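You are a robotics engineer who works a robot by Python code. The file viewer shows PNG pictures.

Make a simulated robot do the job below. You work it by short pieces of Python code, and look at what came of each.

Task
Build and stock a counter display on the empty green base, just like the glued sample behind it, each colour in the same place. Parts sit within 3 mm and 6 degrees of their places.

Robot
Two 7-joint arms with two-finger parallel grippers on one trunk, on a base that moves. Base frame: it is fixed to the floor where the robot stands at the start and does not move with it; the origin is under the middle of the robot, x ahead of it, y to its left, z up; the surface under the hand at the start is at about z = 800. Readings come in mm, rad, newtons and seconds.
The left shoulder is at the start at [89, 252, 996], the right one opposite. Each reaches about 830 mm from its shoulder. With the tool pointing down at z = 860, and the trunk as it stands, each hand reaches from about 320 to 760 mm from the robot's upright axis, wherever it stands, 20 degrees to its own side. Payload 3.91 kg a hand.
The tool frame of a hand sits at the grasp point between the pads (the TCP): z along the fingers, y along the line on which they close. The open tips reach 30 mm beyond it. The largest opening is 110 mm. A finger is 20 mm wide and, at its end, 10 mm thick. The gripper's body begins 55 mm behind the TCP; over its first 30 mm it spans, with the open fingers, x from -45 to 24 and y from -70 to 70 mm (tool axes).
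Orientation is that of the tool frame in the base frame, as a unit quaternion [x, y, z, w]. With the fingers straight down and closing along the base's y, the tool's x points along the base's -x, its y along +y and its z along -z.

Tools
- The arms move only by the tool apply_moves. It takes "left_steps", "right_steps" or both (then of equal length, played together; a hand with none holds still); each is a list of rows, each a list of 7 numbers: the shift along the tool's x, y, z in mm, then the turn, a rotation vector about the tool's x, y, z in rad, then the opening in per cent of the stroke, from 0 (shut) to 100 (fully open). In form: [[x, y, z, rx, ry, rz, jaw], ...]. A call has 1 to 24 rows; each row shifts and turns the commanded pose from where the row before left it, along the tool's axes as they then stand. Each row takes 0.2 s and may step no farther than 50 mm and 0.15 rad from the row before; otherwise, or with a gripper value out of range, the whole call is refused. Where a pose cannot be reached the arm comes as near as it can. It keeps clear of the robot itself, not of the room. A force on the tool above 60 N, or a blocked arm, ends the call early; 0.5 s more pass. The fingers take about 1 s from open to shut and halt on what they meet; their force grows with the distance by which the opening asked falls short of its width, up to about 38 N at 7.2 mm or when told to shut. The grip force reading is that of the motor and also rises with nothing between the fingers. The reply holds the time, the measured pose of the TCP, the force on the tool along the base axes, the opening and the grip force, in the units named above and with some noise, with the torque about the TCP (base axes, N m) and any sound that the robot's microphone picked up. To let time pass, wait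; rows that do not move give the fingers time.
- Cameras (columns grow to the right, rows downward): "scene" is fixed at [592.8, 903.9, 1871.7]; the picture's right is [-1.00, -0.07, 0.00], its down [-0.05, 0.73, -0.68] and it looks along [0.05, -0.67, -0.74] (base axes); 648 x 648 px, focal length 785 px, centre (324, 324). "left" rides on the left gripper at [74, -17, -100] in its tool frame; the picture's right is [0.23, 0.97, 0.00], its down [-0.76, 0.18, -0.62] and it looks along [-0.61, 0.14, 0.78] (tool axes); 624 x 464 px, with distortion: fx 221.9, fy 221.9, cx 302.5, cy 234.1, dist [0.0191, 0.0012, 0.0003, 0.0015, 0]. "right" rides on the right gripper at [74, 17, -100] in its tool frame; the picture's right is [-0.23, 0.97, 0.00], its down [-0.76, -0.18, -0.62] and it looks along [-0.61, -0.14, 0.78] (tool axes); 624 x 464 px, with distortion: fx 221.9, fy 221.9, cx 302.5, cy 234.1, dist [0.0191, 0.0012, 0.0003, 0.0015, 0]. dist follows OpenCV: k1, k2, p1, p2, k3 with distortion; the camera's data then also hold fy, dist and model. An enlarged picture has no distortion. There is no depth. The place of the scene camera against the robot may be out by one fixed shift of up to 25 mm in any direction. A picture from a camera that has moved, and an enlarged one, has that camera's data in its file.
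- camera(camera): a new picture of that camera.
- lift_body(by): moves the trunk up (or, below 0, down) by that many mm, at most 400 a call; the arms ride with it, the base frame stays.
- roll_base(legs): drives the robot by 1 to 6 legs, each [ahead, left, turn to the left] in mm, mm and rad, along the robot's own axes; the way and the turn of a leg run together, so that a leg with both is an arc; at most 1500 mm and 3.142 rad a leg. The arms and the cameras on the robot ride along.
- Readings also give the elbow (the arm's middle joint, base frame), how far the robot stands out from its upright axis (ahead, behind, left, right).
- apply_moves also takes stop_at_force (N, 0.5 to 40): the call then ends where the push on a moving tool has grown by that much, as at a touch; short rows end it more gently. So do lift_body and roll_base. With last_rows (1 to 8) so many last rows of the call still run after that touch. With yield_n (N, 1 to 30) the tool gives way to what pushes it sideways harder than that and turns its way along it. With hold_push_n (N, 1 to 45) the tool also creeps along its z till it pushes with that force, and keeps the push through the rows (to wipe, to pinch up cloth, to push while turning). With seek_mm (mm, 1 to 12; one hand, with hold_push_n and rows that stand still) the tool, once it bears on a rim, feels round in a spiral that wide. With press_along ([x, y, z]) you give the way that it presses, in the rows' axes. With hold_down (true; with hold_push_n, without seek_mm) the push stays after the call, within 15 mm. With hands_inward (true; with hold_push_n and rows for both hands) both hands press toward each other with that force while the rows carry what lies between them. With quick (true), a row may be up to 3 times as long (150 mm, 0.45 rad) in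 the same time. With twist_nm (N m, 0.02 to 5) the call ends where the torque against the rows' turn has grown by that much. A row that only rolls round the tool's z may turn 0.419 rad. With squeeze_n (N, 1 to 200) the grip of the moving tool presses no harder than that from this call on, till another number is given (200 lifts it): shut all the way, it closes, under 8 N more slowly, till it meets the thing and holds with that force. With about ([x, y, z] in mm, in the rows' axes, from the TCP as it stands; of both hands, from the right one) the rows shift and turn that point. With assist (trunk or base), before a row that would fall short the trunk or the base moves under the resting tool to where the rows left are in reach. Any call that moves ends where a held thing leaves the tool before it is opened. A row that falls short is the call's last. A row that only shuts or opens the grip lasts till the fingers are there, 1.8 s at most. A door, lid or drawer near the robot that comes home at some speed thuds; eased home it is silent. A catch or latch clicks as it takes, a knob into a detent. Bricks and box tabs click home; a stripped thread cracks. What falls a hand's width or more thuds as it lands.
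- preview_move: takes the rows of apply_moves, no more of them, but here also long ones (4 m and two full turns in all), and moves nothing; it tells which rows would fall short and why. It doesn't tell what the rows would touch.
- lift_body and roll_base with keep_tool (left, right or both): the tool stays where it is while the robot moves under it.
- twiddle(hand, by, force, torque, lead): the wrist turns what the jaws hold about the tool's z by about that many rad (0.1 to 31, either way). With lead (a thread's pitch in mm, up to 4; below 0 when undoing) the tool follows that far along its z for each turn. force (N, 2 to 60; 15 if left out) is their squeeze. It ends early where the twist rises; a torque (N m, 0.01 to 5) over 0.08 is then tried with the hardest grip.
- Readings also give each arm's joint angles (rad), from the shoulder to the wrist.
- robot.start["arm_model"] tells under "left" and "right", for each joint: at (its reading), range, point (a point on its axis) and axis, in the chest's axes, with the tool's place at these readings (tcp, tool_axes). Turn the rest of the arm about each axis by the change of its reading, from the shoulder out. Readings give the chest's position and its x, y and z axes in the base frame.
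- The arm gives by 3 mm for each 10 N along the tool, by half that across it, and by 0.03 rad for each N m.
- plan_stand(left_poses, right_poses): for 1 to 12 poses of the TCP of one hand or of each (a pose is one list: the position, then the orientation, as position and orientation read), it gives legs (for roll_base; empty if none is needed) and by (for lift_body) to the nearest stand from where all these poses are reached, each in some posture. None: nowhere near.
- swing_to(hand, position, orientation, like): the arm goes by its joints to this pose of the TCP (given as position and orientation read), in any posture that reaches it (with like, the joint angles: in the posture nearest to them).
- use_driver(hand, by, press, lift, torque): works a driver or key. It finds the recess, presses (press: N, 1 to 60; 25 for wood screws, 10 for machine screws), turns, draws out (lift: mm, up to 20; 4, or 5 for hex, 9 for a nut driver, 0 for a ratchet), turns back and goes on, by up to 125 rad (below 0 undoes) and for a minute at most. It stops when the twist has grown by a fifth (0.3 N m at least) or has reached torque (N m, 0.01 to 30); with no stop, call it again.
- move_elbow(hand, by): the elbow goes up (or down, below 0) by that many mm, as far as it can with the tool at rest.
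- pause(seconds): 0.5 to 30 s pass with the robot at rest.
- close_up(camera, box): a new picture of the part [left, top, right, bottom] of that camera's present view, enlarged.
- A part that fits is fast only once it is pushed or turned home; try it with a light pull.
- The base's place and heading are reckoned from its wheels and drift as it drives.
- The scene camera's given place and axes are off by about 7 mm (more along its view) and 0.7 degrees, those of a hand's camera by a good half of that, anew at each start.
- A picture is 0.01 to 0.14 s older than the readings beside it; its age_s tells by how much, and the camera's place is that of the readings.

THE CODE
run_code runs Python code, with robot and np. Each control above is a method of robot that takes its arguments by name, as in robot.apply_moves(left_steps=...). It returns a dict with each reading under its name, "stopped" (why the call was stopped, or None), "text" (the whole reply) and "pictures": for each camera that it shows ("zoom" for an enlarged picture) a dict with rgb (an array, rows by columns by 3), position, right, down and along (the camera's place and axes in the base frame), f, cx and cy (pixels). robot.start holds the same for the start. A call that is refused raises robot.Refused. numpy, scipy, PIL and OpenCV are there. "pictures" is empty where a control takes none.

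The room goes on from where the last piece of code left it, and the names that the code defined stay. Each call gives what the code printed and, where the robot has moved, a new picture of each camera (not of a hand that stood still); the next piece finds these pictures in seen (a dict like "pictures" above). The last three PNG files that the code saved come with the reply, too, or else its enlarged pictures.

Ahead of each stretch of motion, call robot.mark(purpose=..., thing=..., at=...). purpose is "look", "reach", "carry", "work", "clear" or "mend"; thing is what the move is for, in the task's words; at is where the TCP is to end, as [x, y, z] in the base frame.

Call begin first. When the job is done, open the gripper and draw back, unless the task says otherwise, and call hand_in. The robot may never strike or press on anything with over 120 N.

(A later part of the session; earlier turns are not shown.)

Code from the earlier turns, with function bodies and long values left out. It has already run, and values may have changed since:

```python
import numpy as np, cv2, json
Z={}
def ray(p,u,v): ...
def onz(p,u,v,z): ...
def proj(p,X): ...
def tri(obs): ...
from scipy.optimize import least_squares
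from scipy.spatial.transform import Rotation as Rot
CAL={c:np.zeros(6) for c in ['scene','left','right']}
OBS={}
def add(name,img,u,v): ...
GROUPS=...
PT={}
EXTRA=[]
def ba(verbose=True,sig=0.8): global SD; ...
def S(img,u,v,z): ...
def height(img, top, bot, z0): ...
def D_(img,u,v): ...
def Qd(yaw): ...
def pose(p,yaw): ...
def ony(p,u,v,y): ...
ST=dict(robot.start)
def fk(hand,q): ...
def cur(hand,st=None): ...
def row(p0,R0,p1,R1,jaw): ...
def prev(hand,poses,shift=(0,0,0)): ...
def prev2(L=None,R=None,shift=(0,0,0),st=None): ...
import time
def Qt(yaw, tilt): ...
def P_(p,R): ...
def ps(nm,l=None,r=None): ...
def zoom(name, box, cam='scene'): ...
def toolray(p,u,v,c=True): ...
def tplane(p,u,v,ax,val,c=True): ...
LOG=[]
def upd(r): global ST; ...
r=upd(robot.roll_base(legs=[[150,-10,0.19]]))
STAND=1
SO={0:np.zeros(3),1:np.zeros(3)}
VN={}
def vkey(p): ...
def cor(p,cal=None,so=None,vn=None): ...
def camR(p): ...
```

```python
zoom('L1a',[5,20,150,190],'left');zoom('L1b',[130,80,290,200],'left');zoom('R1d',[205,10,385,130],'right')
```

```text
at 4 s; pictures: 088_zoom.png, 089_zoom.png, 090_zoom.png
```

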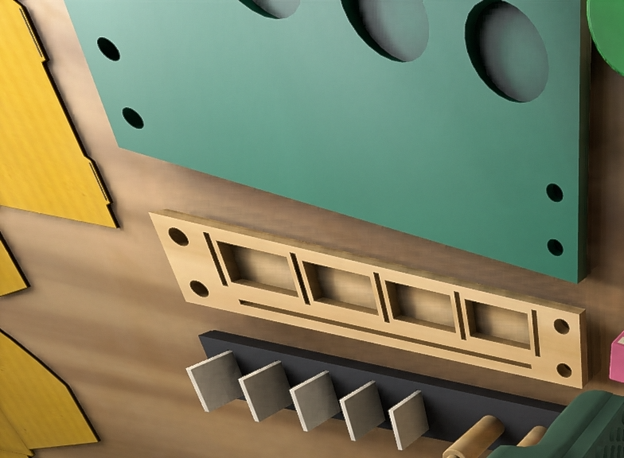

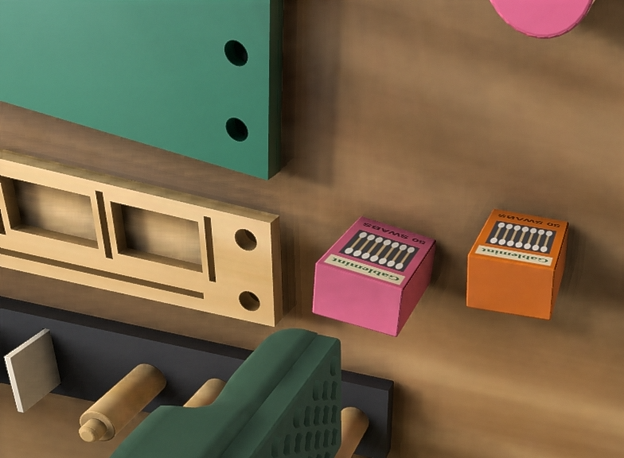

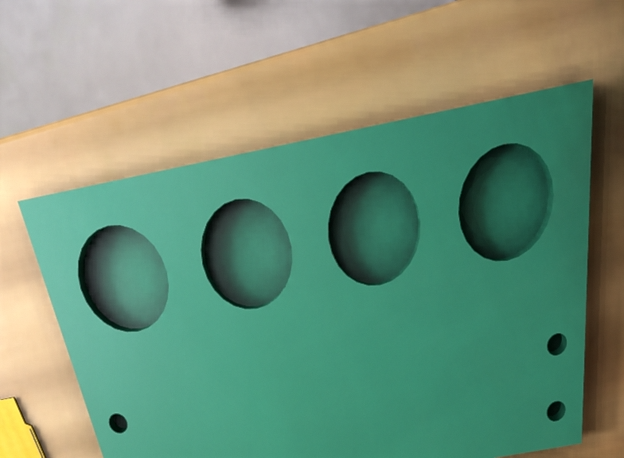

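```python
from scipy.ndimage import map_coordinates, gaussian_filter, gaussian_filter1d
def samp(img,uv):
    return np.stack([map_coordinates(img[...,k],[uv[...,1],uv[...,0]],order=1,mode='nearest') for k in range(3)],-1)
PIXOFF=0.0
def fimg(p):
    if 'f32' not in p: p['f32']=gaussian_filter(p['rgb'].astype(np.float32),(0.7,0.7,0))
    return p['f32']
def circ(img,C,rad,w=2.5,sign=1,it=3,ang=None,fixr=False):
    """fit a horizontal circle (sign=+1: darker inside, 0: any colour edge). returns centre, radius, rms, inlier share"""
    p=cor(Z[img]); I=fimg(Z[img]); C=np.array(C,float); r=rad
    th=np.linspace(0,2*np.pi,90,endpoint=False) if ang is None else np.radians(np.asarray(ang))
    for k in range(it):
        s=np.linspace(-w,w,61); e=np.stack([np.cos(th),np.sin(th),0*th],1)
        P=C+e[:,None,:]*(r+s)[None,:,None]
        uv=proj(p,P.reshape(-1,3)).reshape(len(th),len(s),2)
        ok=(uv[...,0].min(1)>1)&(uv[...,0].max(1)<I.shape[1]-2)&(uv[...,1].min(1)>1)&(uv[...,1].max(1)<I.shape[0]-2)
        if ok.sum()<len(th)*0.5: return None
        V=gaussian_filter1d(samp(I,uv),1.5,axis=1); G=np.gradient(V,axis=1)
        g=G.sum(-1)*sign if sign else np.linalg.norm(G,axis=-1)
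        j=g[:,2:-2].argmax(1)+2; a=np.arange(len(th)); gm=g[a,j]
        den=g[a,j-1]-2*gm+g[a,j+1]; off=np.clip(np.where(den<0,0.5*(g[a,j-1]-g[a,j+1])/np.minimum(den,-1e-9),0),-1,1)
        rr=r+s[j]+off*(s[1]-s[0]); ok&=gm>0.15*np.percentile(gm[ok],75)
        Q=(C+e*rr[:,None])[ok,:2]
        f=lambda x: np.r_[np.linalg.norm(Q-x[:2],axis=1)-x[2],(x[2]-rad)*(30 if fixr else 0.3)]
        so=least_squares(f,[C[0],C[1],r],loss='cauchy',f_scale=0.25 if k else 0.6); C[:2]=so.x[:2]; r=so.x[2]; w=max(w*0.55,1.0)
    res=so.fun[:-1]; inl=np.abs(res)<0.4
    return C,r,float(np.sqrt(np.mean(res[inl]**2))) if inl.any() else 9,inl.sum()/len(th)
def autoadd(img,names,rad,w=3,guess=None,**kw):
    for n in names:
        C=PT[n]
        if img in OBS.get(n,{}): C=onz(cor(Z[img]),*OBS[n][img],C[2])
        o=circ(img,C,rad,w,**kw)
        if o is None: continue
        good=o[3]>0.6 and abs(o[1]-rad)<0.8
        print(img,n,'d',(o[0]-PT[n])[:2].round(2),'dia %.2f rms %.2f inl %.2f'%(2*o[1],o[2],o[3]),'' if good else 'REJECT')
        if good: add(n,img,*proj(cor(Z[img]),o[0])[0])
FING={'right':[('Rf110a',352,113,1,-1),('Rf110a',405,211,-1,-1),('Rf110b',203,88,1,1),('Rf110b',202,212,-1,1)],
      'left':[('Lf110a',415,89,1,-1),('Lf110a',415,213,-1,-1),('Lf110b',242,69,1,1),('Lf110b',184,177,-1,1)]}
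# nominal camera-in-tool
def camtool(c):
    s=-1 if c=='left' else 1
    return np.array([73.6,17.0*s,-100.]), CTR[c]
def _mk(s):
    a=np.array([-0.6068,-0.1406*s,0.7823]);a/=np.linalg.norm(a); r=np.array([-0.2259*s,0.9742,0]);r-=a*(r@a);r/=np.linalg.norm(r); return np.stack([r,np.cross(a,r),a],1)
CTR={'left':_mk(-1),'right':_mk(1)}
FP=np.array([9.3,-0.5,30.0])
def ba(verbose=True,sig=0.7,vsig=(0.2,0.6)):
    global SD,FP
    names=list(OBS); cams=['scene','left','right']; K=np.array([1,1,1,1e3,1e3,1e3])
    byimg={}
    for j,n in enumerate(names):
        for i,uv in OBS[n].items(): byimg.setdefault(i,[]).append((j,uv))
    views=sorted({vkey(Z[i]) for i in byimg if Z[i]['cam']!='scene'}); stands=[s for s in SO if s!=1]
    x0=[CAL[c]*K for c in cams]+[FP]+[SO[s]*[1,1,1e3] for s in stands]+[VN.get(v,np.zeros(6))*K for v in views]
    oS=21; oV=oS+3*len(stands); oP=oV+6*len(views)
    for n in names:
        if n in PT: x0.append(PT[n]); continue
        o=[(cor(Z[i]),*uv) for i,uv in OBS[n].items()]
        x0.append(tri(o)[0] if len(o)>1 else onz(*o[0],825))
    x0=np.concatenate(x0); P0=x0[oP:].copy()
    def un(x):
        cal={c:x[6*i:6*i+6]/K for i,c in enumerate(cams)}
        so={s:x[oS+3*i:oS+3*i+3]/[1,1,1e3] for i,s in enumerate(stands)}; so[1]=np.zeros(3)
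        vn={v:x[oV+6*i:oV+6*i+6]/K for i,v in enumerate(views)}
        return cal,so,vn,x[oP:].reshape(-1,3)
    def pin(q,X):
        X=X-q['position']; z=X@q['along']; return np.stack([X@q['right']/z*q['f']+q['cx'],X@q['down']/z*q['f']+q['cy']],1)
    def f(x,detail=False):
        cal,so,vn,P=un(x); r=[];det=[]
        for i,l in byimg.items():
            js=[a for a,_ in l]; e=pin(cor(Z[i],cal,so,vn),P[js])-np.array([b for _,b in l])
            d=np.linalg.norm(P[js]-Z[i]['position'],axis=1)
            s=np.hypot(sig,0.12*Z[i]['f']/d)
            r.append((e/s[:,None]).ravel())
            if detail: det+=[(names[j],i,ee*dd/Z[i]['f']) for j,ee,dd in zip(js,e,d)]
        r.append(x[0:3]/16);r.append(x[3:6]/10)
        for o in (6,12): r.append(x[o:o+3]/3);r.append(x[o+3:o+6]/5.5)
        fp=x[18:21]; r.append((fp-[9.3,0,30])/[0.7,1,1.0])
        for c,l in FING.items():
            t,R=camtool(c); t=t+R@cal[c][:3]; R=R@Rot.from_rotvec(cal[c][3:]).as_matrix()
            for i,u,v,sx,sy in l:
                q=dict(Z[i],position=t,right=R[:,0],down=R[:,1],along=R[:,2])
                e=pin(q,np.array([[sx*fp[0],sy*(Z[i]['jaw']/2+fp[1]),fp[2]]]))[0]-[u,v]
                r.append(e/(0.35*Z[i]['f']/150))
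                if detail: det.append(('finger',i,e*150/Z[i]['f']))
        r.append((x[oS:oV].reshape(-1,3)/[20,20,30]).ravel())
        r.append((x[oV:oP].reshape(-1,6)/np.repeat(vsig,3)).ravel())
        r.append((x[oP:]-P0)/200)
        D=dict(zip(names,P))
        for g in GROUPS:
            z=np.array([D[n][2] for n in g if n in D])
            if len(z)>1: r.append((z-z.mean())/0.1)
        for e in EXTRA: r.append(np.atleast_1d(e(D,cal)))
        if detail: return det
        return np.concatenate(r)
    s=least_squares(f,x0,loss='soft_l1',f_scale=2,max_nfev=15)
    cal,so,vn,P=un(s.x); CAL.update(cal); SO.update(so); VN.update(vn); PT.update(dict(zip(names,P.copy()))); FP=s.x[18:21].copy(); det=f(s.x,True)
    cov=np.linalg.pinv(s.jac.T@s.jac); sd=np.sqrt(np.diag(cov)); SD=dict(zip(names,sd[oP:].reshape(-1,3)))
    print('cost',round(s.cost,1),'n',len(s.fun)-len(x0),'fp',FP,'stands',{k:(v*[1,1,1e3]).round(1).tolist() for k,v in SO.items()})
    for i,c in enumerate(cams): print(c,s.x[6*i:6*i+6],'+-',sd[6*i:6*i+6])
    print('view noise rms',np.sqrt(np.mean(s.x[oV:oP].reshape(-1,6)**2,0)).round(2))
    print('worst',[(a,b,np.round(e,1).tolist()) for a,b,e in sorted(det,key=lambda t:-np.linalg.norm(t[2]))[:8]])
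    if verbose:
        for n in (names if verbose is True else verbose): print(n,PT[n],SD[n])
for n,l in {
'h_fr':[('R1a',158.5,95),('L1a',108,49)],'h_br':[('R1a',188,188),('L1a',133,117.5)],
'h_fl':[('R1b',341,74),('L1b',235.5,53)],'h_bl':[('R1b',340,172),('L1b',236.5,129.5)],
'b_br':[('R1a',169,244),('L1a',118,147)],'b_bl':[('R1b',377,219),('L1b',268,179)],'b_fr':[('R1d',18,201)],'b_fl':[('R1d',593,79)],
'd_fr':[('R1a',249.5,348.5),('L1a',178,236.5)],'d_br':[('R1a',276,420),('L1a',199.5,288)],
'd_fl':[('R1b',352.5,308),('L1b',246,239.5)],'d_bl':[('R1b',356,386),('L1b',249,300.5)],
'dc_fr':[('R1a',211,327),('L1a',148,212)],'dc_br':[('R1a',257,450),('L1a',186,302)],'dc_fl':[('R1b',386,274),('L1b',273,222)],'dc_bl':[('R1b',387,406),('L1b',275,326)],
'w1':[('R1d',123.5,278)],'w2':[('R1d',247,253.5)],'w3':[('R1d',374,228)],'w4':[('R1d',506,202),('L1a',507,50.5)],
'pk1':[('L1b',312,312)],'pk2':[('L1b',315,263)],'pk3':[('L1b',402,286)],'pk4':[('L1b',397,336)],
'or1':[('L1b',467,305)],'or2':[('L1b',468,255)],'or3':[('L1b',554,268)],'or4':[('L1b',550,319)],
'p4':[('R1c',400,276),('rack2',144.5,54),('rack1',187,499),('L1b',89,434)],'p3':[('R1c',474,262),('rack2',153,160.5)],'p2':[('R1c',552,249),('rack2',163,269)],'p1':[('rack2',174,383.5)],
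}.items():
    for o in l: add(n,*o)
GROUPS.append(['p1','p2','p3','p4']); PT['p1']=np.array([692,211,882.])
t=time.time();ba(False);print(time.time()-t)
H=['h_fr','h_br','h_fl','h_bl'];DH=['d_fr','d_br','d_fl','d_bl'];W=['w1','w2','w3','w4']
for n in H+DH+W:
    for i in list(OBS[n]): autoadd(i,[n],5.5 if n in H else 5.7 if n in DH else 23.6,w=2)
ba()
```

```text
cost 98.0 n 304 fp [ 9.4 -0.2 29.7] stands {0: [-0.5, -0.8, -0.1], 1: [0.0, 0.0, 0.0]}
scene [  9.2 -11.2  13.8  -1.9  -7.4   4.6] +- [2.6 2.3 2.7 1.3 1.9 2.1]
left [-2.  -0.2  3.1 -0.9  6.7  5.6] +- [0.3 0.7 1.8 1.8 1.7 1.5]
right [-3.   1.2  0.   3.1  5.6  0.8] +- [0.5 0.7 1.7 1.9 3.  1.7]
view noise rms [0.4 0.1 0.  0.3 2.  0.6]
worst [('b_br', 'L0a', [-1.1, -0.7]), ('finger', 'Lf110b', [-0.7, -1.0]), ('dc_fl', 'L1b', [-1.1, 0.5]), ('b_br', 'R0a', [-0.3, 1.1]), ('finger', 'Lf110b', [-1.1, -0.1]), ('w4', 'L0b', [0.5, 0.9]), ('pk2', 'L1b', [0.8, -0.5]), ('b_fl', 'R0a', [-0.4, -0.9])]
3.5890960693359375
base h_fr d [-0.2 -0.2] dia 10.49 rms 0.08 inl 0.99 
L0a h_fr d [-0.1  0.2] dia 10.28 rms 0.20 inl 0.90 
R0a h_fr d [-0.3 -0.2] dia 9.92 rms 0.15 inl 0.92 
R1a h_fr d [ 0.1 -0.2] dia 10.47 rms 0.06 inl 1.00 
L1a h_fr d [-0.2  0.2] dia 10.40 rms 0.18 inl 0.99 
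base h_br d [-0.1 -0.2] dia 10.52 rms 0.07 inl 1.00 
L0a h_br d [-0.2  0.2] dia 10.26 rms 0.17 inl 0.89 
R0a h_br d [-0.5 -0.2] dia 9.80 rms 0.19 inl 0.99 
R0b h_br d [ 0.1 -0.2] dia 10.40 rms 0.08 inl 0.72 
R1a h_br d [ 0.1 -0.2] dia 10.47 rms 0.07 inl 1.00 
L1a h_br d [-0.2  0.2] dia 10.38 rms 0.17 inl 0.96 
base h_fl d [-0.1  0. ] dia 10.57 rms 0.06 inl 1.00 
R1b h_fl d [ 0.  -0.1] dia 10.59 rms 0.06 inl 1.00 
L1b h_fl d [ 0.2 -0.1] dia 10.50 rms 0.10 inl 1.00 
base h_bl d [-0.1  0. ] dia 10.59 rms 0.06 inl 1.00 
L0b h_bl d [-0.3 -0.4] dia 10.12 rms 0.18 inl 0.90 
L0c h_bl d [ 0.1 -0.2] dia 10.52 rms 0.09 inl 1.00 
R1b h_bl d [ 0.  -0.2] dia 10.55 rms 0.07 inl 1.00 
L1b h_bl d [ 0.2 -0.2] dia 10.46 rms 0.09 inl 1.00 
rack1 d_fr d [ 0.  -0.1] dia 11.18 rms 0.06 inl 1.00 
L0a d_fr d [-0.2  0.3] dia 10.84 rms 0.18 inl 0.83 
R0b d_fr d [ 0. -0.] dia 10.99 rms 0.10 inl 1.00 
R1a d_fr d [-0.  -0.1] dia 11.06 rms 0.07 inl 1.00 
L1a d_fr d [-0.2  0.1] dia 10.87 rms 0.18 inl 0.94 
rack1 d_br d [ 0.2 -0.1] dia 11.22 rms 0.07 inl 1.00 
R0b d_br d [-0.  -0.1] dia 10.90 rms 0.10 inl 1.00 
R1a d_br d [ 0.  -0.1] dia 11.03 rms 0.08 inl 1.00 
L1a d_br d [-0.1  0. ] dia 10.81 rms 0.18 inl 0.92 
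rack2 d_fl d [-0.1  0. ] dia 11.24 rms 0.04 inl 1.00 
L0c d_fl d [ 0.2 -0.1] dia 11.09 rms 0.10 inl 1.00 
R1b d_fl d [0.1 0. ] dia 11.13 rms 0.07 inl 1.00 
L1b d_fl d [ 0.2 -0.2] dia 11.09 rms 0.13 inl 1.00 
rack2 d_bl d [0. 0.] dia 11.25 rms 0.05 inl 1.00 
L0c d_bl d [ 0.1 -0.1] dia 11.06 rms 0.08 inl 1.00 
R1b d_bl d [ 0.1 -0.1] dia 11.12 rms 0.07 inl 1.00 
L1b d_bl d [ 0.2 -0.3] dia 11.08 rms 0.13 inl 0.99 
base w1 d [ 0.4 -0.2] dia 46.72 rms 0.11 inl 0.74 
L0a w1 d [ 0.7 -0. ] dia 46.51 rms 0.14 inl 0.76 
R0a w1 d [ 0.7 -0.1] dia 46.30 rms 0.12 inl 0.94 
R1d w1 d [ 0.7 -0.3] dia 46.50 rms 0.12 inl 1.00 
base w2 d [ 0.4 -0.2] dia 46.73 rms 0.09 inl 0.72 
L0a w2 d [ 0.6 -0.1] dia 46.54 rms 0.16 inl 0.82 
R0a w2 d [ 0.7 -0.3] dia 46.37 rms 0.15 inl 0.94 
R1d w2 d [ 0.6 -0.4] dia 46.55 rms 0.10 inl 1.00 
base w3 d [ 0.6 -0.1] dia 46.75 rms 0.09 inl 0.74 
L0a w3 d [ 0.7 -0.2] dia 46.56 rms 0.15 inl 0.99 
R0a w3 d [ 0.9 -0.1] dia 46.45 rms 0.13 inl 0.97 
R1d w3 d [ 0.7 -0.4] dia 46.56 rms 0.09 inl 0.97 
base w4 d [0.7 0.1] dia 46.75 rms 0.08 inl 0.80 
L0b w4 d [ 0.9 -0.3] dia 46.60 rms 0.12 inl 0.80 
R0a w4 d [ 1. -0.] dia 46.47 rms 0.13 inl 0.84 
R1d w4 d [ 0.7 -0.1] dia 46.68 rms 0.09 inl 0.97 
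L1a w4 d [ 1.1 -0.1] dia 46.68 rms 0.12 inl 0.70 
cost 57.3 n 304 fp [ 9.5  0.  29.8] stands {0: [0.0, -1.5, -1.5], 1: [0.0, 0.0, 0.0]}
scene [ 10.4 -10.2  16.4   0.7  -9.    7.1] +- [2.5 2.2 2.5 1.3 1.9 1.9]
left [-2.1 -0.7  3.3 -2.7  4.   4.5] +- [0.3 0.7 1.7 1.8 1.5 1.4]
right [-2.4  0.8 -0.8 -0.7  1.4 -0.6] +- [0.5 0.7 1.7 1.9 2.5 1.6]
view noise rms [0.1 0.1 0.  0.5 0.4 0.3]
worst [('dc_fl', 'L1b', [-1.3, 0.5]), ('b_br', 'L0a', [-0.7, -0.8]), ('b_br', 'R0a', [-0.4, 0.9]), ('b_br', 'L1a', [1.0, -0.1]), ('b_fr', 'R0a', [-0.4, 0.8]), ('b_bl', 'L0b', [0.7, 0.5]), ('dc_fl', 'R1b', [0.0, -0.8]), ('finger', 'Lf110b', [0.0, -0.8])]
b_fr [ 444.1 -157.9  818.2] [1.2 1.2 2.3]
b_br [ 603.  -138.6  818.2] [1.3 1.2 2.3]
h_fr [ 547.8 -130.8  818.2] [1.2 1.1 2.3]
h_br [ 581.6 -126.6  818.2] [1.3 1.1 2.3]
h_bl [551.  122.2 818.2] [1.1 0.6 2.3]
h_fl [517.3 118.1 818.2] [1.1 0.6 2.3]
b_bl [568.8 139.5 818.2] [1.1 0.6 2.3]
b_fl [410.2 120.1 818.2] [1.  0.7 2.3]
w1 [ 478.9 -113.   818.2] [1.2 1.1 2.3]
w2 [470.8 -47.3 818.2] [1.1 0.9 2.3]
w3 [462.7  18.3 818.2] [1.1 0.8 2.3]
w4 [454.7  84.  818.2] [1.  0.7 2.3]
d_fr [ 646.3 -112.8  822.1] [1.4 1.2 2.3]
d_br [ 679.8 -106.8  822.1] [1.4 1.2 2.3]
d_fl [602.7 134.1 822.1] [1.2 0.7 2.3]
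d_bl [636.2 140.  822.1] [1.2 0.7 2.3]
dc_fr [ 636.7 -127.3  822.1] [1.4 1.2 2.3]
dc_br [ 694.  -117.3  822.1] [1.5 1.2 2.3]
dc_fl [588.5 145.4 822.1] [1.2 0.7 2.3]
dc_bl [645.5 155.  822.1] [1.3 0.7 2.3]
pk1 [601.  185.7 875.6] [1.2 0.6 2.2]
pk2 [575.5 183.1 875.6] [1.1 0.6 2.2]
pk3 [571.  223.9 875.6] [1.1 0.6 2.2]
pk4 [596.7 226.7 875.7] [1.2 0.6 2.2]
pkb [571.1 224.3 797.2] [1.2 0.7 2.4]
or1 [566.9 255.3 875.6] [1.1 0.6 2.2]
or2 [542.3 249.5 875.6] [1.1 0.6 2.2]
or3 [532.5 289.1 875.7] [1.1 0.6 2.2]
or4 [556.8 295.3 875.7] [1.1 0.6 2.2]
orb [532.1 289.6 797.2] [1.1 0.6 2.4]
tub_g [408.2 166.2 878.2] [1.  0.6 2.2]
tub_p [422.7 244.7 878.2] [1.  0.6 2.2]
p4 [714.5  87.6 882.1] [1.4 0.8 2.3]
p3 [707.7 127.2 882. ] [1.4 0.8 2.3]
p2 [700.7 166.5 882.1] [1.4 0.7 2.3]
p1 [693.6 205.6 882.1] [1.4 0.7 2.3]
at 4 s; pictures: none, as the robot has not moved
```

```python
from scipy.spatial.transform import Slerp
a=robot.camera(camera='left'); b=robot.camera(camera='left'); print(a['pictures']['left']['position'],b['pictures']['left']['position'],seen['left']['position'],a.keys())
def tool_from_pic(p,c):
    t,R=camtool(c); Rt=camR(p)@R.T; return np.array(p['position'])-Rt@t, Rot.from_matrix(Rt)
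CMD={}
for c in ('left','right'):
    CMD[c]=tool_from_pic(seen[c],c); print(c,CMD[c][0],cur(c)[0],(CMD[c][1]*cur(c)[1].inv()).as_rotvec()*1e3)
JAW={'left':100.,'right':100.}
def dense(way,rad):
    P=[np.array(w[0],float) for w in way]; Rs=Rot.concatenate([w[1] for w in way]); n=len(P)
    seg=[max(np.linalg.norm(P[i+1]-P[i]),1e-6) for i in range(n-1)]
    pts=[];par=[]
    def lin(i,a,b):
        for t in np.linspace(a,b,40): pts.append(P[i]+(P[i+1]-P[i])*t); par.append(i+t)
    a=0
    for i in range(n-1):
        if i<n-2:
            r=rad[i] if np.ndim(rad) else rad
            b=1-min(r/seg[i],0.5 if i>0 else 0.95); lin(i,a,b); a=min(r/seg[i+1],0.5 if i<n-3 else 0.95)
            A=P[i]+(P[i+1]-P[i])*b; C=P[i+1]+(P[i+2]-P[i+1])*a
            for t in np.linspace(0,1,30): pts.append((1-t)**2*A+2*t*(1-t)*P[i+1]+t*t*C); par.append((1-t)**2*(i+b)+2*t*(1-t)*(i+1)+t*t*(i+1+a))
        else: lin(i,a,1)
    return np.array(pts),np.clip(par,0,n-1),Slerp(np.arange(n),Rs)
def plan(start,way,rad=40,v=45,w=0.135):
    pts,par,sl=dense([start]+list(way),rad); Rr=sl(par)
    ds=np.maximum(np.linalg.norm(np.diff(pts,axis=0),axis=1)/v,(Rr[:-1].inv()*Rr[1:]).magnitude()/w)+1e-9
    return pts,par,sl,np.r_[0,np.cumsum(ds)]
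def prof(N):
    v=np.ones(N)
    if N>=6: v[[0,-1]]=0.35; v[[1,-2]]=0.75
    elif N>=3: v[[0,-1]]=0.55
    return np.cumsum(v)/v.sum(), v.sum()
def mkrows(ways,jaws,rad=40,v=45,w=0.135,N=None):
    pl={h:plan(CMD[h],ways[h],rad,v,w) for h in ways}; tot=max(x[3][-1] for x in pl.values())
    if N is None:
        N=1
        while prof(N)[1]<tot: N+=1
    out={};poses={}
    for h,(pts,par,sl,s) in pl.items():
        u=prof(N)[0]*s[-1]; PP=np.stack([np.interp(u,s,pts[:,k]) for k in range(3)],1); pp=np.interp(u,s,par); RR=sl(pp)
        p0,R0=CMD[h]; rows=[]
        for i in range(N):
            j=jaws.get(h); j=JAW[h] if j is None else (j(PP[i],pp[i]) if callable(j) else j)
            rows.append(row(p0,R0,PP[i],RR[i],j)); p0,R0=PP[i],RR[i]
        out[h]=rows; poses[h]=(PP,RR)
    return out,poses
def short(r,hands):
    s='t %.1f stopped=%s'%(r['time'],r['stopped'])
    for h in hands:
        p,R=cur(h,r); s+=' | %s p %s dcmd %s drot %s F %s M %s w %.1f g %.1f'%(h,p,(p-CMD[h][0]).round(1),((R*CMD[h][1].inv()).as_rotvec()*1e3).round(0),r[h+'_wrist_force'],r[h+'_moment'],r[h+'_grip_width'],r[h+'_grasp_force'])
    known=('time','left_','right_','trunk travel','robot x','stands out','chest')
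    ex=[l for l in r['text'].split('\n') if not l.startswith(known)]
    print(s,ex if ex else '')
def go(left=None,right=None,jl=None,jr=None,rad=40,v=45,w=0.135,N=None,dry=False,hold=0,**kw):
    ways={h:x for h,x in (('left',left),('right',right)) if x}
    rows,poses=mkrows(ways,{'left':jl,'right':jr},rad,v,w,N)
    for h in rows: rows[h]+=[[0,0,0,0,0,0,rows[h][-1][6]]]*hold
    n=len(next(iter(rows.values())))
    if n<=24:
        pv=robot.preview_move(**{h+'_steps':x for h,x in rows.items()})['text']
    else:
        pv=prev2(left,right)
    if dry: print(n,'rows:',pv); return rows
    if 'every row is in reach' not in pv and not kw.pop('anyway',False): raise RuntimeError(pv)
    kw.pop('anyway',None)
    k=int(np.ceil(n/24)); m=int(np.ceil(n/k))
    for i in range(0,n,m):
        r=upd(robot.apply_moves(**{h+'_steps':x[i:i+m] for h,x in rows.items()},**kw))
        for h in rows:
            j=min(i+m,len(poses[h][0]))-1; JAW[h]=rows[h][min(i+m,n)-1][6]
            CMD[h]=(poses[h][0][j].copy(),poses[h][1][j])
        short(r,rows)
        if r['stopped']:
            for h in rows: CMD[h]=cur(h)
            break
    return r
def pc(mm): return mm/110*100
p1=PT['p1']
print(prev2([(p1+[0,0,45],Qd(10)),(p1+[0,0,-8],Qd(10)),(p1+[0,0,40],Qd(10)),(PT['h_bl']+[0,0,110],Qd(10)),(PT['h_bl']+[0,0,65],Qd(10)),(PT['h_fl']+[0,0,110],Qd(10)),(PT['h_fl']+[0,0,65],Qd(10))]))
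print(prev2([(p1+[0,0,45],Qd(10)),(p1+[0,0,-8],Qd(10)),(p1+[0,0,40],Qd(10)),(PT['h_bl']+[0,0,110],Qd(10)),(PT['h_bl']+[0,0,65],Qd(10)),(PT['h_fl']+[0,0,110],Qd(10)),(PT['h_fl']+[0,0,65],Qd(10))],[([620,-125,1000],Qd(10))]))
print(prev2([([480,400,1100],Qd(10))],[([620,-125,1000],Qd(10)),(PT['p3']+[0,0,45],Qd(10)),(PT['p3']+[0,0,-8],Qd(10)),(PT['h_fr']+[0,0,110],Qd(10)),(PT['h_fr']+[0,0,60],Qd(10)),([641,13,900],Qd(100)),([641,13,830],Qd(100)),([549,-4,905],Qd(97))]))
```

```text
[ 383.4  282.8 1299.7] [ 383.4  282.8 1299.7] [ 383.4  282.8 1299.7] dict_keys(['stopped', 'text', 'taken', 'pictures'])
left [ 452.5  313.1 1199.7] [ 451.2  312.3 1199.7] [-1.5 -0.2  2.1]
right [ 515.4    0.5 1202. ] [ 515.6    1.  1201.9] [ 0.7 -0.   1.8]
every row is in reach
every row is in reach
right hand would fall short: row 6, 7, 8 (row 6: joint 7 at its end (1 is at the shoulder); short by 35.0 mm and 0.314 rad; another posture of the arm reaches the last pose; with assist the robot looks for a place from which the rows are in reach)
at 4 s; pictures: scene
```

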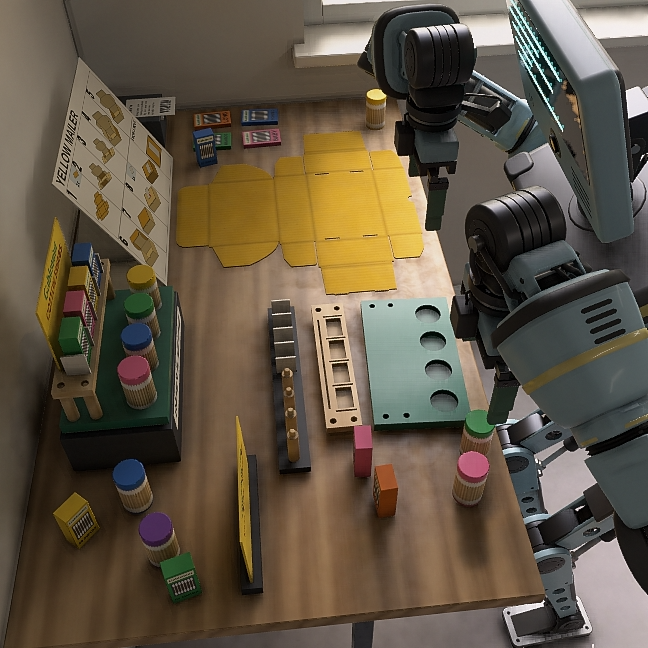

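```python
def box_of(cam,X,margin=6,p=None):
    p=p or dict(robot.camera(camera=cam)['pictures'][cam],cam=cam,stand=STAND)
    X=np.atleast_2d(X); X=np.concatenate([X+d*margin for d in np.r_[np.eye(3),-np.eye(3)]])
    uv=proj(cor(p),X); lo=uv.min(0); hi=uv.max(0); c=(lo+hi)/2
    Wd,Ht=(648,648) if cam=='scene' else (624,464)
    s=max((hi[0]-lo[0])/Wd,(hi[1]-lo[1])/Ht,1/6.); hw=np.array([Wd,Ht])*s/2
    b=np.r_[c-hw,c+hw]; return [max(b[0],0),max(b[1],0),min(b[2],Wd),min(b[3],Ht)]
def look(name,cam,X,margin=8): return zoom(name,box_of(cam,X,margin),cam)
robot.mark(purpose='reach',thing='post',at=(p1+[0,0,-7]).tolist())
r=go(left=[(p1+[-8,0,110],Qd(10)),(p1+[0,0,45],Qd(10))],jl=pc(28),rad=50)
print(r['text'])
```

```text
t 6.5 stopped=None | left p [693.8 204.7 924.4] dcmd [ 0.2 -0.9 -2.7] drot [ 4.  0. -6.] F [-0.4, 0.0, -1.3] M [0.0, 0.05, 0.02] w 27.8 g 0.1 ["left joints allow a turn about the tool's z of: [4.014, -1.92]"]
time: 6.5
left_position: [693.8, 204.7, 924.4]
left_orientation: [-0.084, 0.996, 0.002, 0.0]
left_wrist_force: [-0.4, 0.0, -1.3]
left_moment: [0.0, 0.05, 0.02]
left_grip_width: 27.8
left_grasp_force: 0.1
left_joint angles: [2.257, 0.375, -1.716, 1.431, 1.721, -1.506, 1.023]
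left_elbow: [469.4, 414.6, 1130.5]
right_position: [516.1, 1.1, 1201.9]
right_orientation: [-0.093, 0.996, -0.001, 0.0]
right_wrist_force: [0.1, -0.7, -0.6]
right_moment: [0.0, -0.03, 0.02]
right_grip_width: 110.0
right_grasp_force: 0.1
right_joint angles: [2.578, 0.353, -1.138, 1.758, -0.965, 2.016, -1.497]
right_elbow: [561.7, -265.3, 1244.3]
left joints allow a turn about the tool's z of: [4.014, -1.92]
trunk travel left (down, up): [-355.0, 160.0]
robot x, y, heading: [152.5, 0.4, 0.183]
stands out: [622.0, 306.0, 417.0, 411.0]
chest position: [205.0, 14.2, 1096.5]
chest axes: [[0.8454, 0.1598, -0.5098], [-0.1857, 0.9826, 0.0], [0.5009, 0.0946, 0.8603]]
at 6 s; pictures: scene, left
```

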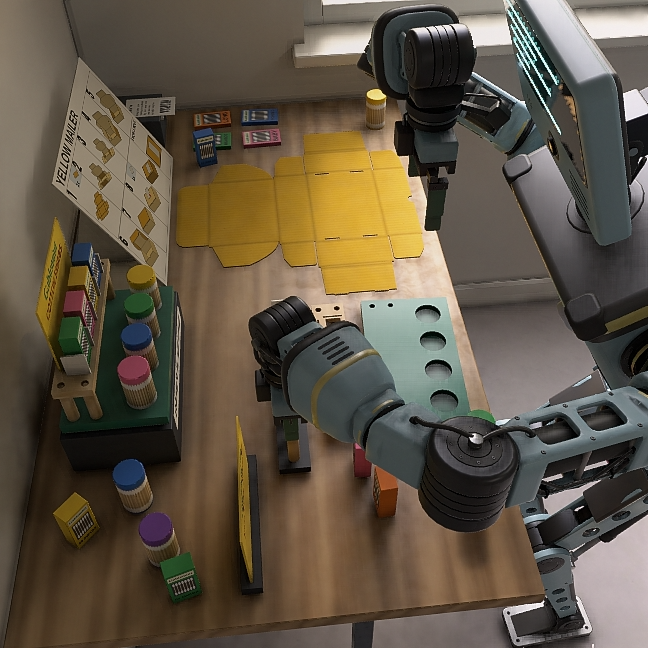

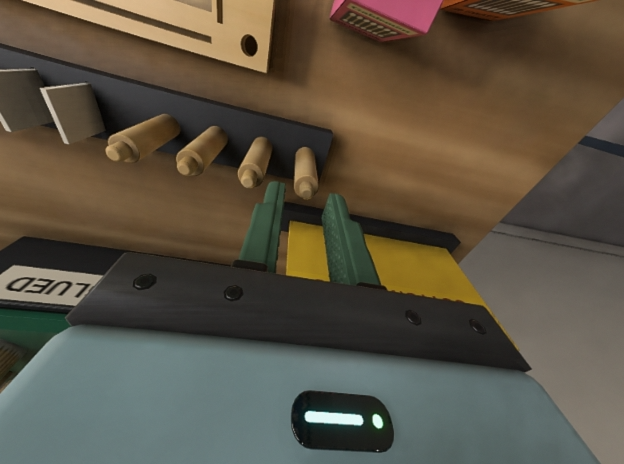

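```python
tp=tool_from_pic(seen['left'],'left'); print(tp[0],tp[0]-CMD['left'][0],(tp[1]*CMD['left'][1].inv()).as_rotvec()*1e3)
zoom('L2a',[230,135,360,232],'left');zoom('L2b',[95,105,235,200],'left');zoom('L2c',[150,0,290,100],'left')
tp=tool_from_pic(Z['L2a'],'left'); print(tp[0],tp[0]-CMD['left'][0],(tp[1]*CMD['left'][1].inv()).as_rotvec()*1e3)
for i,ns in [('L2a',['p1','p2']),('L2b',['p3','p4']),('L2c',['d_bl','dc_bl'])]: print(i,proj(cor(Z[i]),[PT[n] for n in ns]))
```

```text
[693.3 206.8 924.9] [-0.3  1.2 -2.2] [ 4.2 -0.4 -1.4]
[693.3 206.8 924.9] [-0.3  1.2 -2.2] [ 4.2 -0.4 -1.4]
L2a [[346.7 266.2]
 [ 73.3 212.2]]
L2b [[383.3 294.5]
 [ 73.  231.4]]
L2c [[425.5 193.4]
 [502.9 310.7]]
at 6 s; pictures: 100_zoom.png, 101_zoom.png, 102_zoom.png
```

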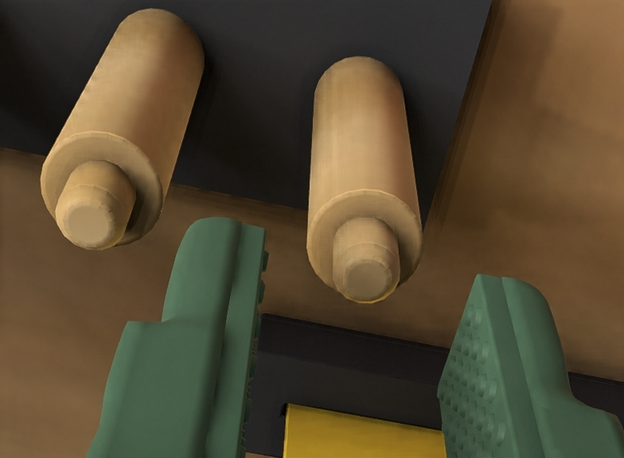

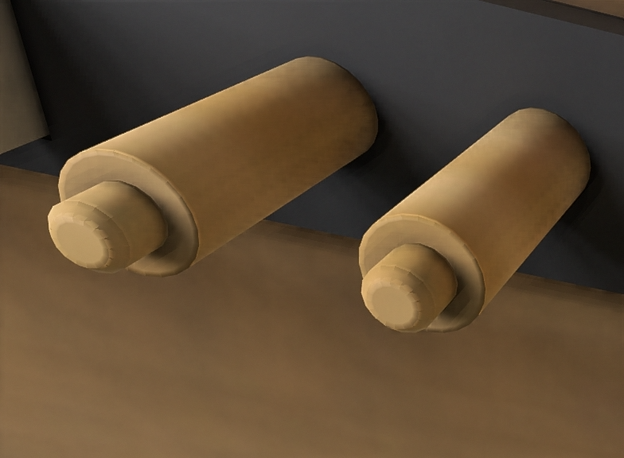

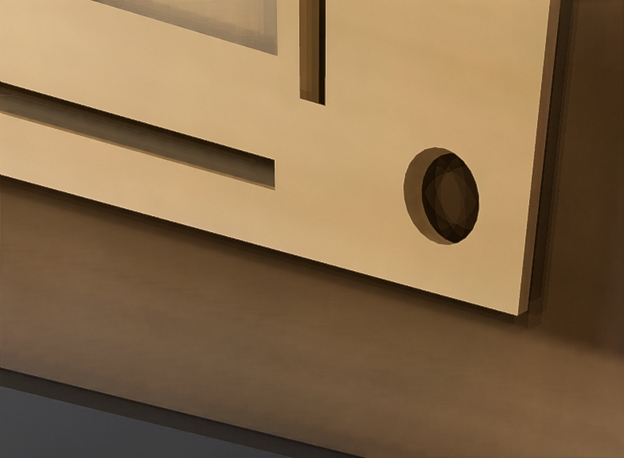

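```python
add('p1','L2a',366,280);add('p2','L2a',88,221);add('p3','L2b',393,301);add('p4','L2b',79,242);add('d_bl','L2c',441.5,196);add('dc_bl','L2c',518,316)
autoadd('L2c',['d_bl'],5.7,w=1.5)
FING['left']+=[('L2a',265,228,1,-1),('L2a',477,274,1,1),('L2a',437,397,-1,1)]
ba(['p1','p2','p3','p4','h_bl','h_fl','d_bl'],vsig=(0.3,0.8))
print(VN[vkey(Z['L2a'])]*[1,1,1,1e3,1e3,1e3])
```

```text
L2c d_bl d [-0.5  2.3] dia 11.34 rms 0.02 inl 1.00 
cost 72.0 n 322 fp [ 9.8  0.8 30. ] stands {0: [1.4, -1.1, -1.3], 1: [0.0, 0.0, 0.0]}
scene [ 16.1 -12.2  19.7  -0.  -12.4   6.1] +- [2.1 1.8 1.9 1.2 1.7 1.5]
left [-2.2 -1.   1.3 -4.4  5.5  1.8] +- [0.2 0.6 1.1 1.4 1.2 1.4]
right [-3.4  0.6 -2.5 -3.2  7.7 -0.8] +- [0.4 0.6 1.  1.5 1.8 1.5]
view noise rms [0.2 0.2 0.1 0.5 0.5 0.4]
worst [('dc_fl', 'L1b', [-1.2, 0.5]), ('b_br', 'L0a', [-0.6, -1.0]), ('finger', 'L2a', [0.1, -1.0]), ('b_fr', 'R0a', [-0.2, 1.0]), ('b_br', 'L1a', [1.0, -0.1]), ('b_br', 'R0a', [-0.4, 0.9]), ('b_bl', 'L0b', [0.7, 0.4]), ('dc_fl', 'R1b', [0.0, -0.8])]
p1 [691.5 207.3 887. ] [0.6 0.4 1.3]
p2 [698.4 168.1 886.9] [0.6 0.4 1.3]
p3 [705.2 128.9 886.9] [0.7 0.4 1.3]
p4 [712.6  89.7 887. ] [0.7 0.5 1.3]
h_bl [550.1 123.6 822.9] [0.6 0.4 1.3]
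h_fl [516.5 119.5 822.9] [0.6 0.5 1.3]
d_bl [634.6 141.8 827.1] [0.6 0.4 1.3]
[-0.3 -0.2  0.   0.4 -0.2 -0.3]
at 6 s; pictures: none, as the robot has not moved
```

```python
def grip(hand,jaw,n=1,**kw):
    r=upd(robot.apply_moves(**{hand+'_steps':[[0,0,0,0,0,0,float(jaw)]]*n},**kw)); JAW[hand]=float(jaw); short(r,[hand]); return r
def tool(hand):
    p=robot.camera(camera=hand)['pictures'][hand]; return tool_from_pic(p,hand)
def off(hand):
    t=tool(hand); return t[0]-CMD[hand][0], (t[1]*CMD[hand][1].inv()).as_rotvec()
o,_=off('left')
tg=np.r_[PT['p1'][:2],880]-o
r=go(left=[(tg+[0,0,25],Qd(10)),(tg,Qd(10))],rad=10,v=20)
print(off('left'))
r=grip('left',0)
G1=tool('left'); print(G1[0],off('left'))
zoom('L3a',[240,120,370,217],'left')
assert 14<ST['left_grip_width']<20
robot.mark(purpose='carry',thing='post',at=(PT['h_bl']+[0,0,65]).tolist())
h=PT['h_bl']
r=go(left=[(CMD['left'][0]+[0,0,55],Qd(10)),(np.r_[h[:2]-o[:2],935],Qd(10)),(np.r_[h[:2]-o[:2],910],Qd(10))],rad=[25,18],v=32)
print(off('left'))
zoom('L4a',[240,100,370,197],'left')
```

```text
t 7.7 stopped=None | left p [692.1 206.1 881.2] dcmd [ 0.2 -0.  -1. ] drot [ 2.  0. -6.] F [-0.2, 0.8, -0.7] M [0.01, 0.02, 0.01] w 27.8 g 0.1 ["left joints allow a turn about the tool's z of: [4.014, -1.92]"]
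(array([ 0.6,  1.4, -1.1]), array([ 0.,  0., -0.]))
t 8.2 stopped=None | left p [692.7 205.6 881.2] dcmd [ 0.8 -0.5 -1. ] drot [ 2.  0. -6.] F [-0.8, 0.0, -1.0] M [-0.01, -0.05, -0.01] w 16.9 g 38.2 ["left joints allow a turn about the tool's z of: [4.014, -1.92]"]
[691.1 207.5 881.2] (array([-0.8,  1.4, -1. ]), array([ 0.,  0., -0.]))
t 10.5 stopped=None | left p [548.6 122.  909.1] dcmd [-1.8 -0.4 -0.9] drot [ 2.  0. -6.] F [-0.9, -0.1, 0.6] M [0.04, -0.01, -0.01] w 16.9 g 38.0 ["left joints allow a turn about the tool's z of: [4.538, -1.396]"]
(array([-1.7,  0.6, -0.1]), array([ 0.,  0., -0.]))
at 10 s; pictures: scene, left, 110_zoom.png, 114_zoom.png
```

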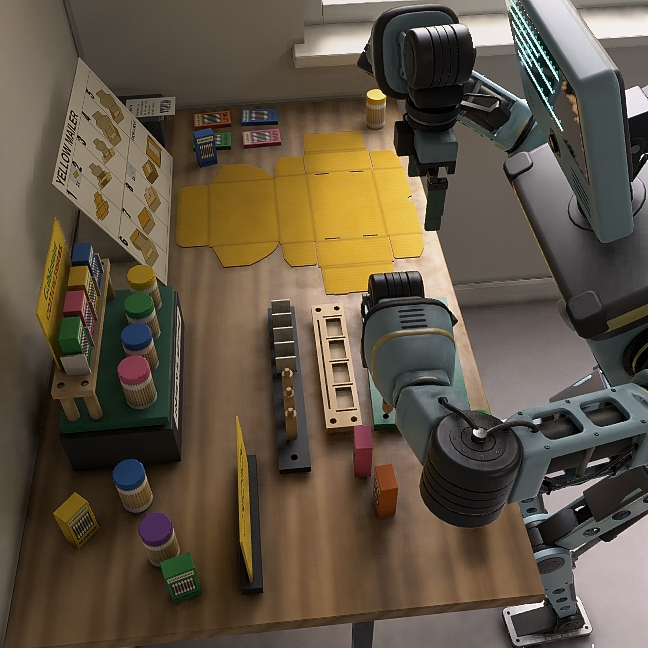

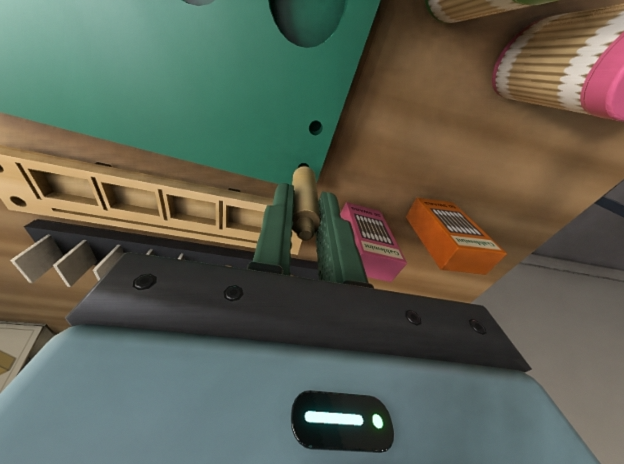

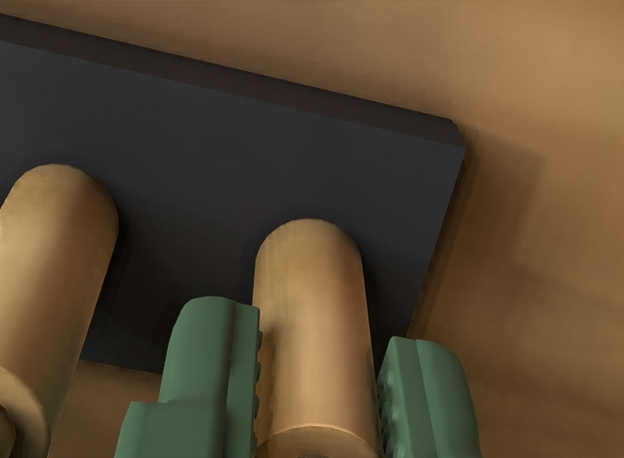

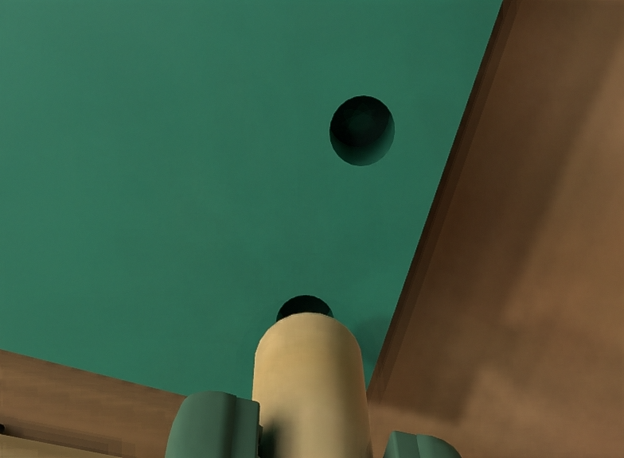

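```python
np.set_printoptions(precision=2,suppress=True,linewidth=160)
zoom('L4b',[250,150,370,245],'left')
print(Z['L4a']['position'],Z['L4b']['position'],Z['L4b']['tool'][0])
o1=circ('L4a',PT['h_fl'],5.4,w=3); print('h_fl',o1,o1[0]-PT['h_fl'])
o2=circ('L4a',PT['h_bl']+(o1[0]-PT['h_fl']),5.4,w=1.5,ang=np.linspace(130,250,40),fixr=True); print('h_bl',o2,o2[0]-PT['h_bl'])
T=tool_from_pic(Z['L4a'],'left'); print('tool',T[0])
lo=circ('L4a',T[0]-[0,0,65.7],9,w=3,sign=-1,ang=np.linspace(110,270,60),fixr=True); print('foot',lo,lo[0]-T[0])
T3=tool_from_pic(Z['L3a'],'left')
l3=circ('L3a',T3[0]-[0,0,65.7],9,w=3,sign=-1,ang=np.linspace(110,270,60),fixr=True); print('foot3',l3,l3[0]-T3[0])
up=circ('L4b',T[0]-[0,0,3.2],9,w=2,sign=0,ang=np.linspace(110,270,60),fixr=True); print('top',up,up[0]-T[0])
print('foot-hole',lo[0]-o2[0])
look('S4',  'scene',[PT['h_bl'],PT['h_bl']+[0,0,30]])
print(proj(cor(Z['S4']),[PT['h_bl'],PT['h_fl'],lo[0]]))
```

```text
[ 479.2   93.5 1009.9] [ 479.2   93.5 1009.9] [548.6 122.  909.1]
h_fl (array([516.04, 119.11, 822.89]), np.float64(5.297141991889518), 0.020394471288885784, np.float64(1.0)) [-0.46 -0.34  0.  ]
h_bl (array([549.61, 123.3 , 822.9 ]), np.float64(5.399795813480969), 0.03683871127747485, np.float64(1.0)) [-0.47 -0.31  0.  ]
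tool [548.73 122.98 909.88]
foot (array([547.89, 122.91, 844.18]), np.float64(8.999570248433182), 0.04410983912415876, np.float64(0.8)) [ -0.83  -0.07 -65.7 ]
foot3 (array([690.31, 207.52, 815.52]), np.float64(8.99980828598084), 0.07682779605413154, np.float64(0.95)) [ -0.76   0.02 -65.7 ]
top (array([547.44, 122.38, 906.68]), np.float64(8.999415158058328), 0.1683544409222476, np.float64(0.8)) [-1.28 -0.59 -3.2 ]
foot-hole [-1.71 -0.4  21.28]
[[321.51 357.19]
 [445.9  351.54]
 [333.29 308.62]]
at 10 s; pictures: 116_zoom.png, 118_zoom.png
```

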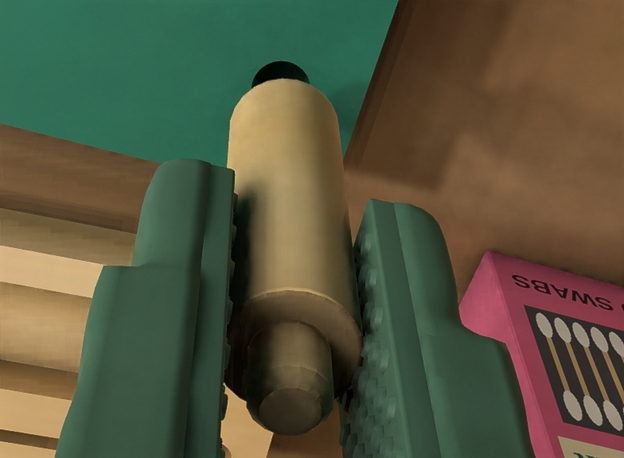

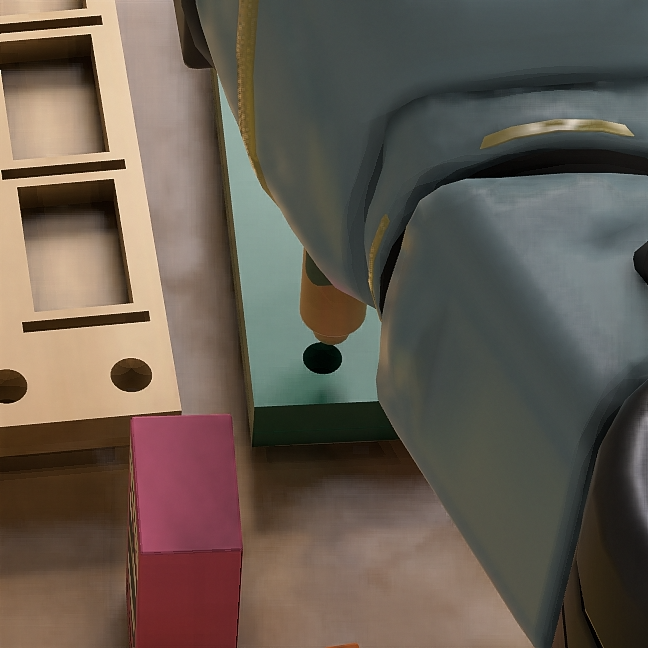

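```python
c=CMD['left'][0].copy(); d=np.array([1.55,0.4,0])
r=go(left=[(c+d+[0,0,-5],Qd(10)),(c+d+[0,0,-24],Qd(10))],rad=2,v=5,stop_at_force=7)
print(tool('left')[0])
zoom('L5a',[250,130,370,225],'left');look('S5','scene',[PT['h_bl'],PT['h_bl']+[0,0,30]])
```

```text
t 12.8 stopped=stopped in row 7 (left hand): the force on the tool changed by as much as was asked; the commanded pose now lies on the row's line, as far along as the tool got | left p [551.3 123.4 886.9] dcmd [-0.6  0.6  0.9] drot [ 2.  0. -6.] F [0.4, 0.3, -0.9] M [-0.02, -0.03, -0.02] w 16.9 g 37.8 ["left joints allow a turn about the tool's z of: [4.538, -1.396]", "stopped in row 7 (left hand): the force on the tool changed by as much as was asked; the commanded pose now lies on the row's line, as far along as the tool got"]
[550.38 123.36 888.42]
at 13 s; pictures: scene, left, 122_zoom.png, 124_zoom.png
```

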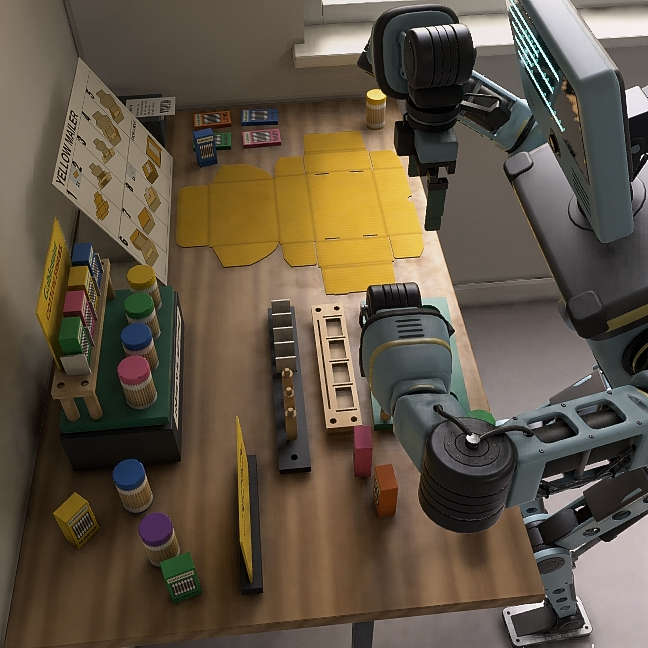

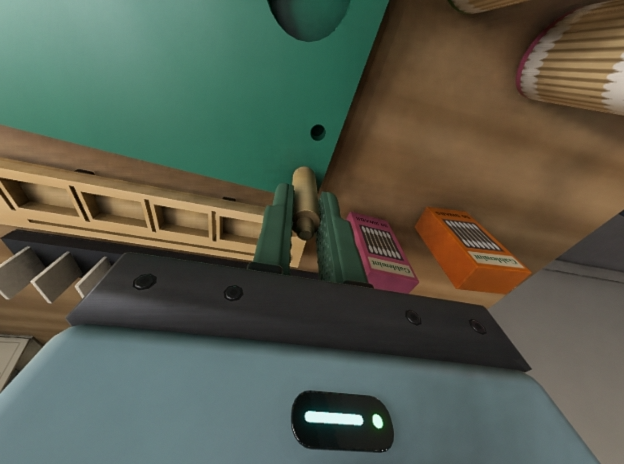

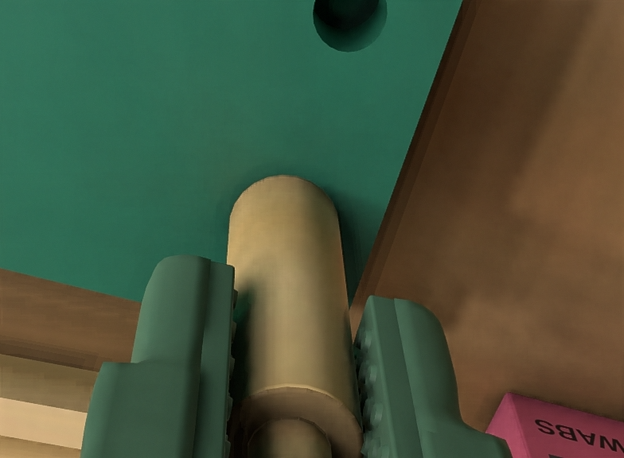

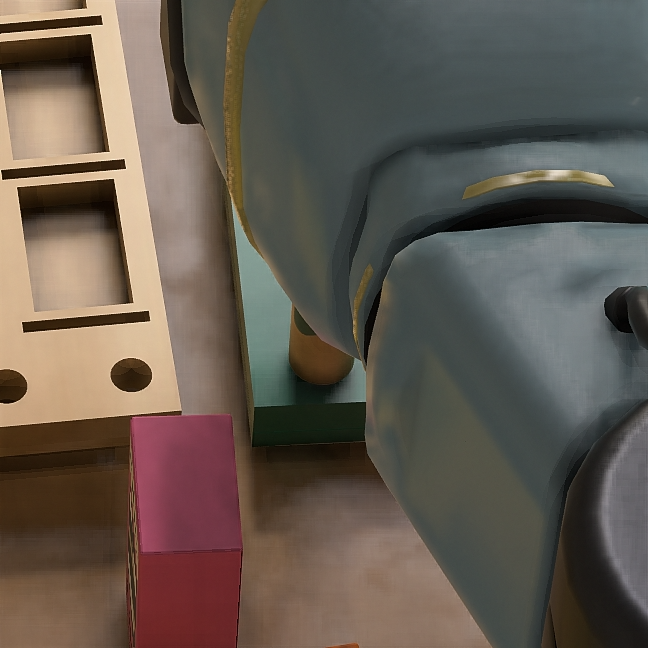

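```python
CMD['left']=(np.r_[(c+d)[:2],888.3],Qd(10))
_go=go
def go(left=None,right=None,**kw):
    st={h:CMD[h] for h in CMD}
    r=_go(left=left,right=right,**kw)
    if isinstance(r,dict) and r.get('stopped'):
        for h,wy in (('left',left),('right',right)):
            if not wy: continue
            pts,par,sl,s=plan(st[h],wy,kw.get('rad',40)); m=(cur(h)[0]+tool(h)[0])/2
            j=np.argmin(np.linalg.norm(pts-m,axis=1)); CMD[h]=(pts[j].copy(),sl(par[j]))
    return r
def offp(h):
    a,b=off(h); print(h,'off',a,(b*1e3).round(1),'reading',cur(h)[0]-CMD[h][0]); return (a+cur(h)[0]-CMD[h][0])/2
robot.mark(purpose='clear',thing='post',at=[550,123,930])
grip('left',pc(28))
p2=PT['p2']; robot.mark(purpose='reach',thing='post',at=[p2[0],p2[1],881])
c=CMD['left'][0]
r=go(left=[(np.r_[c[:2],950],Qd(10)),(np.r_[p2[:2]-[0,0.8],950],Qd(10)),(np.r_[p2[:2]-[0,0.8],926],Qd(10))],rad=[22,18],v=35)
offp('left')
look('L6a','left',[p2,p2-[0,0,72],PT['p3']],12);print(proj(cor(Z['L6a']),[p2,PT['p3']]))
look('S6','scene',[PT['h_bl'],PT['h_bl']+[0,0,70]])
```

```text
t 13.3 stopped=None | left p [551.2 123.4 886.8] dcmd [-0.7  0.6 -1.5] drot [ 2.  0. -6.] F [-0.6, -0.2, -0.6] M [-0.02, 0.04, -0.02] w 27.7 g 0.0 ["left joints allow a turn about the tool's z of: [4.538, -1.396]"]
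t 15.5 stopped=None | left p [696.7 165.1 925.9] dcmd [-1.7 -2.2 -0.1] drot [ 2.  2. -8.] F [0.3, 0.3, -0.3] M [-0.02, 0.0, 0.01] w 27.7 g 0.0 ["left joints allow a turn about the tool's z of: [4.014, -1.92]"]
left off [-2.77 -0.64  0.4 ] [ 3.7  1.5 -3.9] reading [-1.67 -2.16 -0.1 ]
[[488.49 336.78]
 [150.14 269.43]]
at 16 s; pictures: scene, left, 131_zoom.png, 133_zoom.png
```

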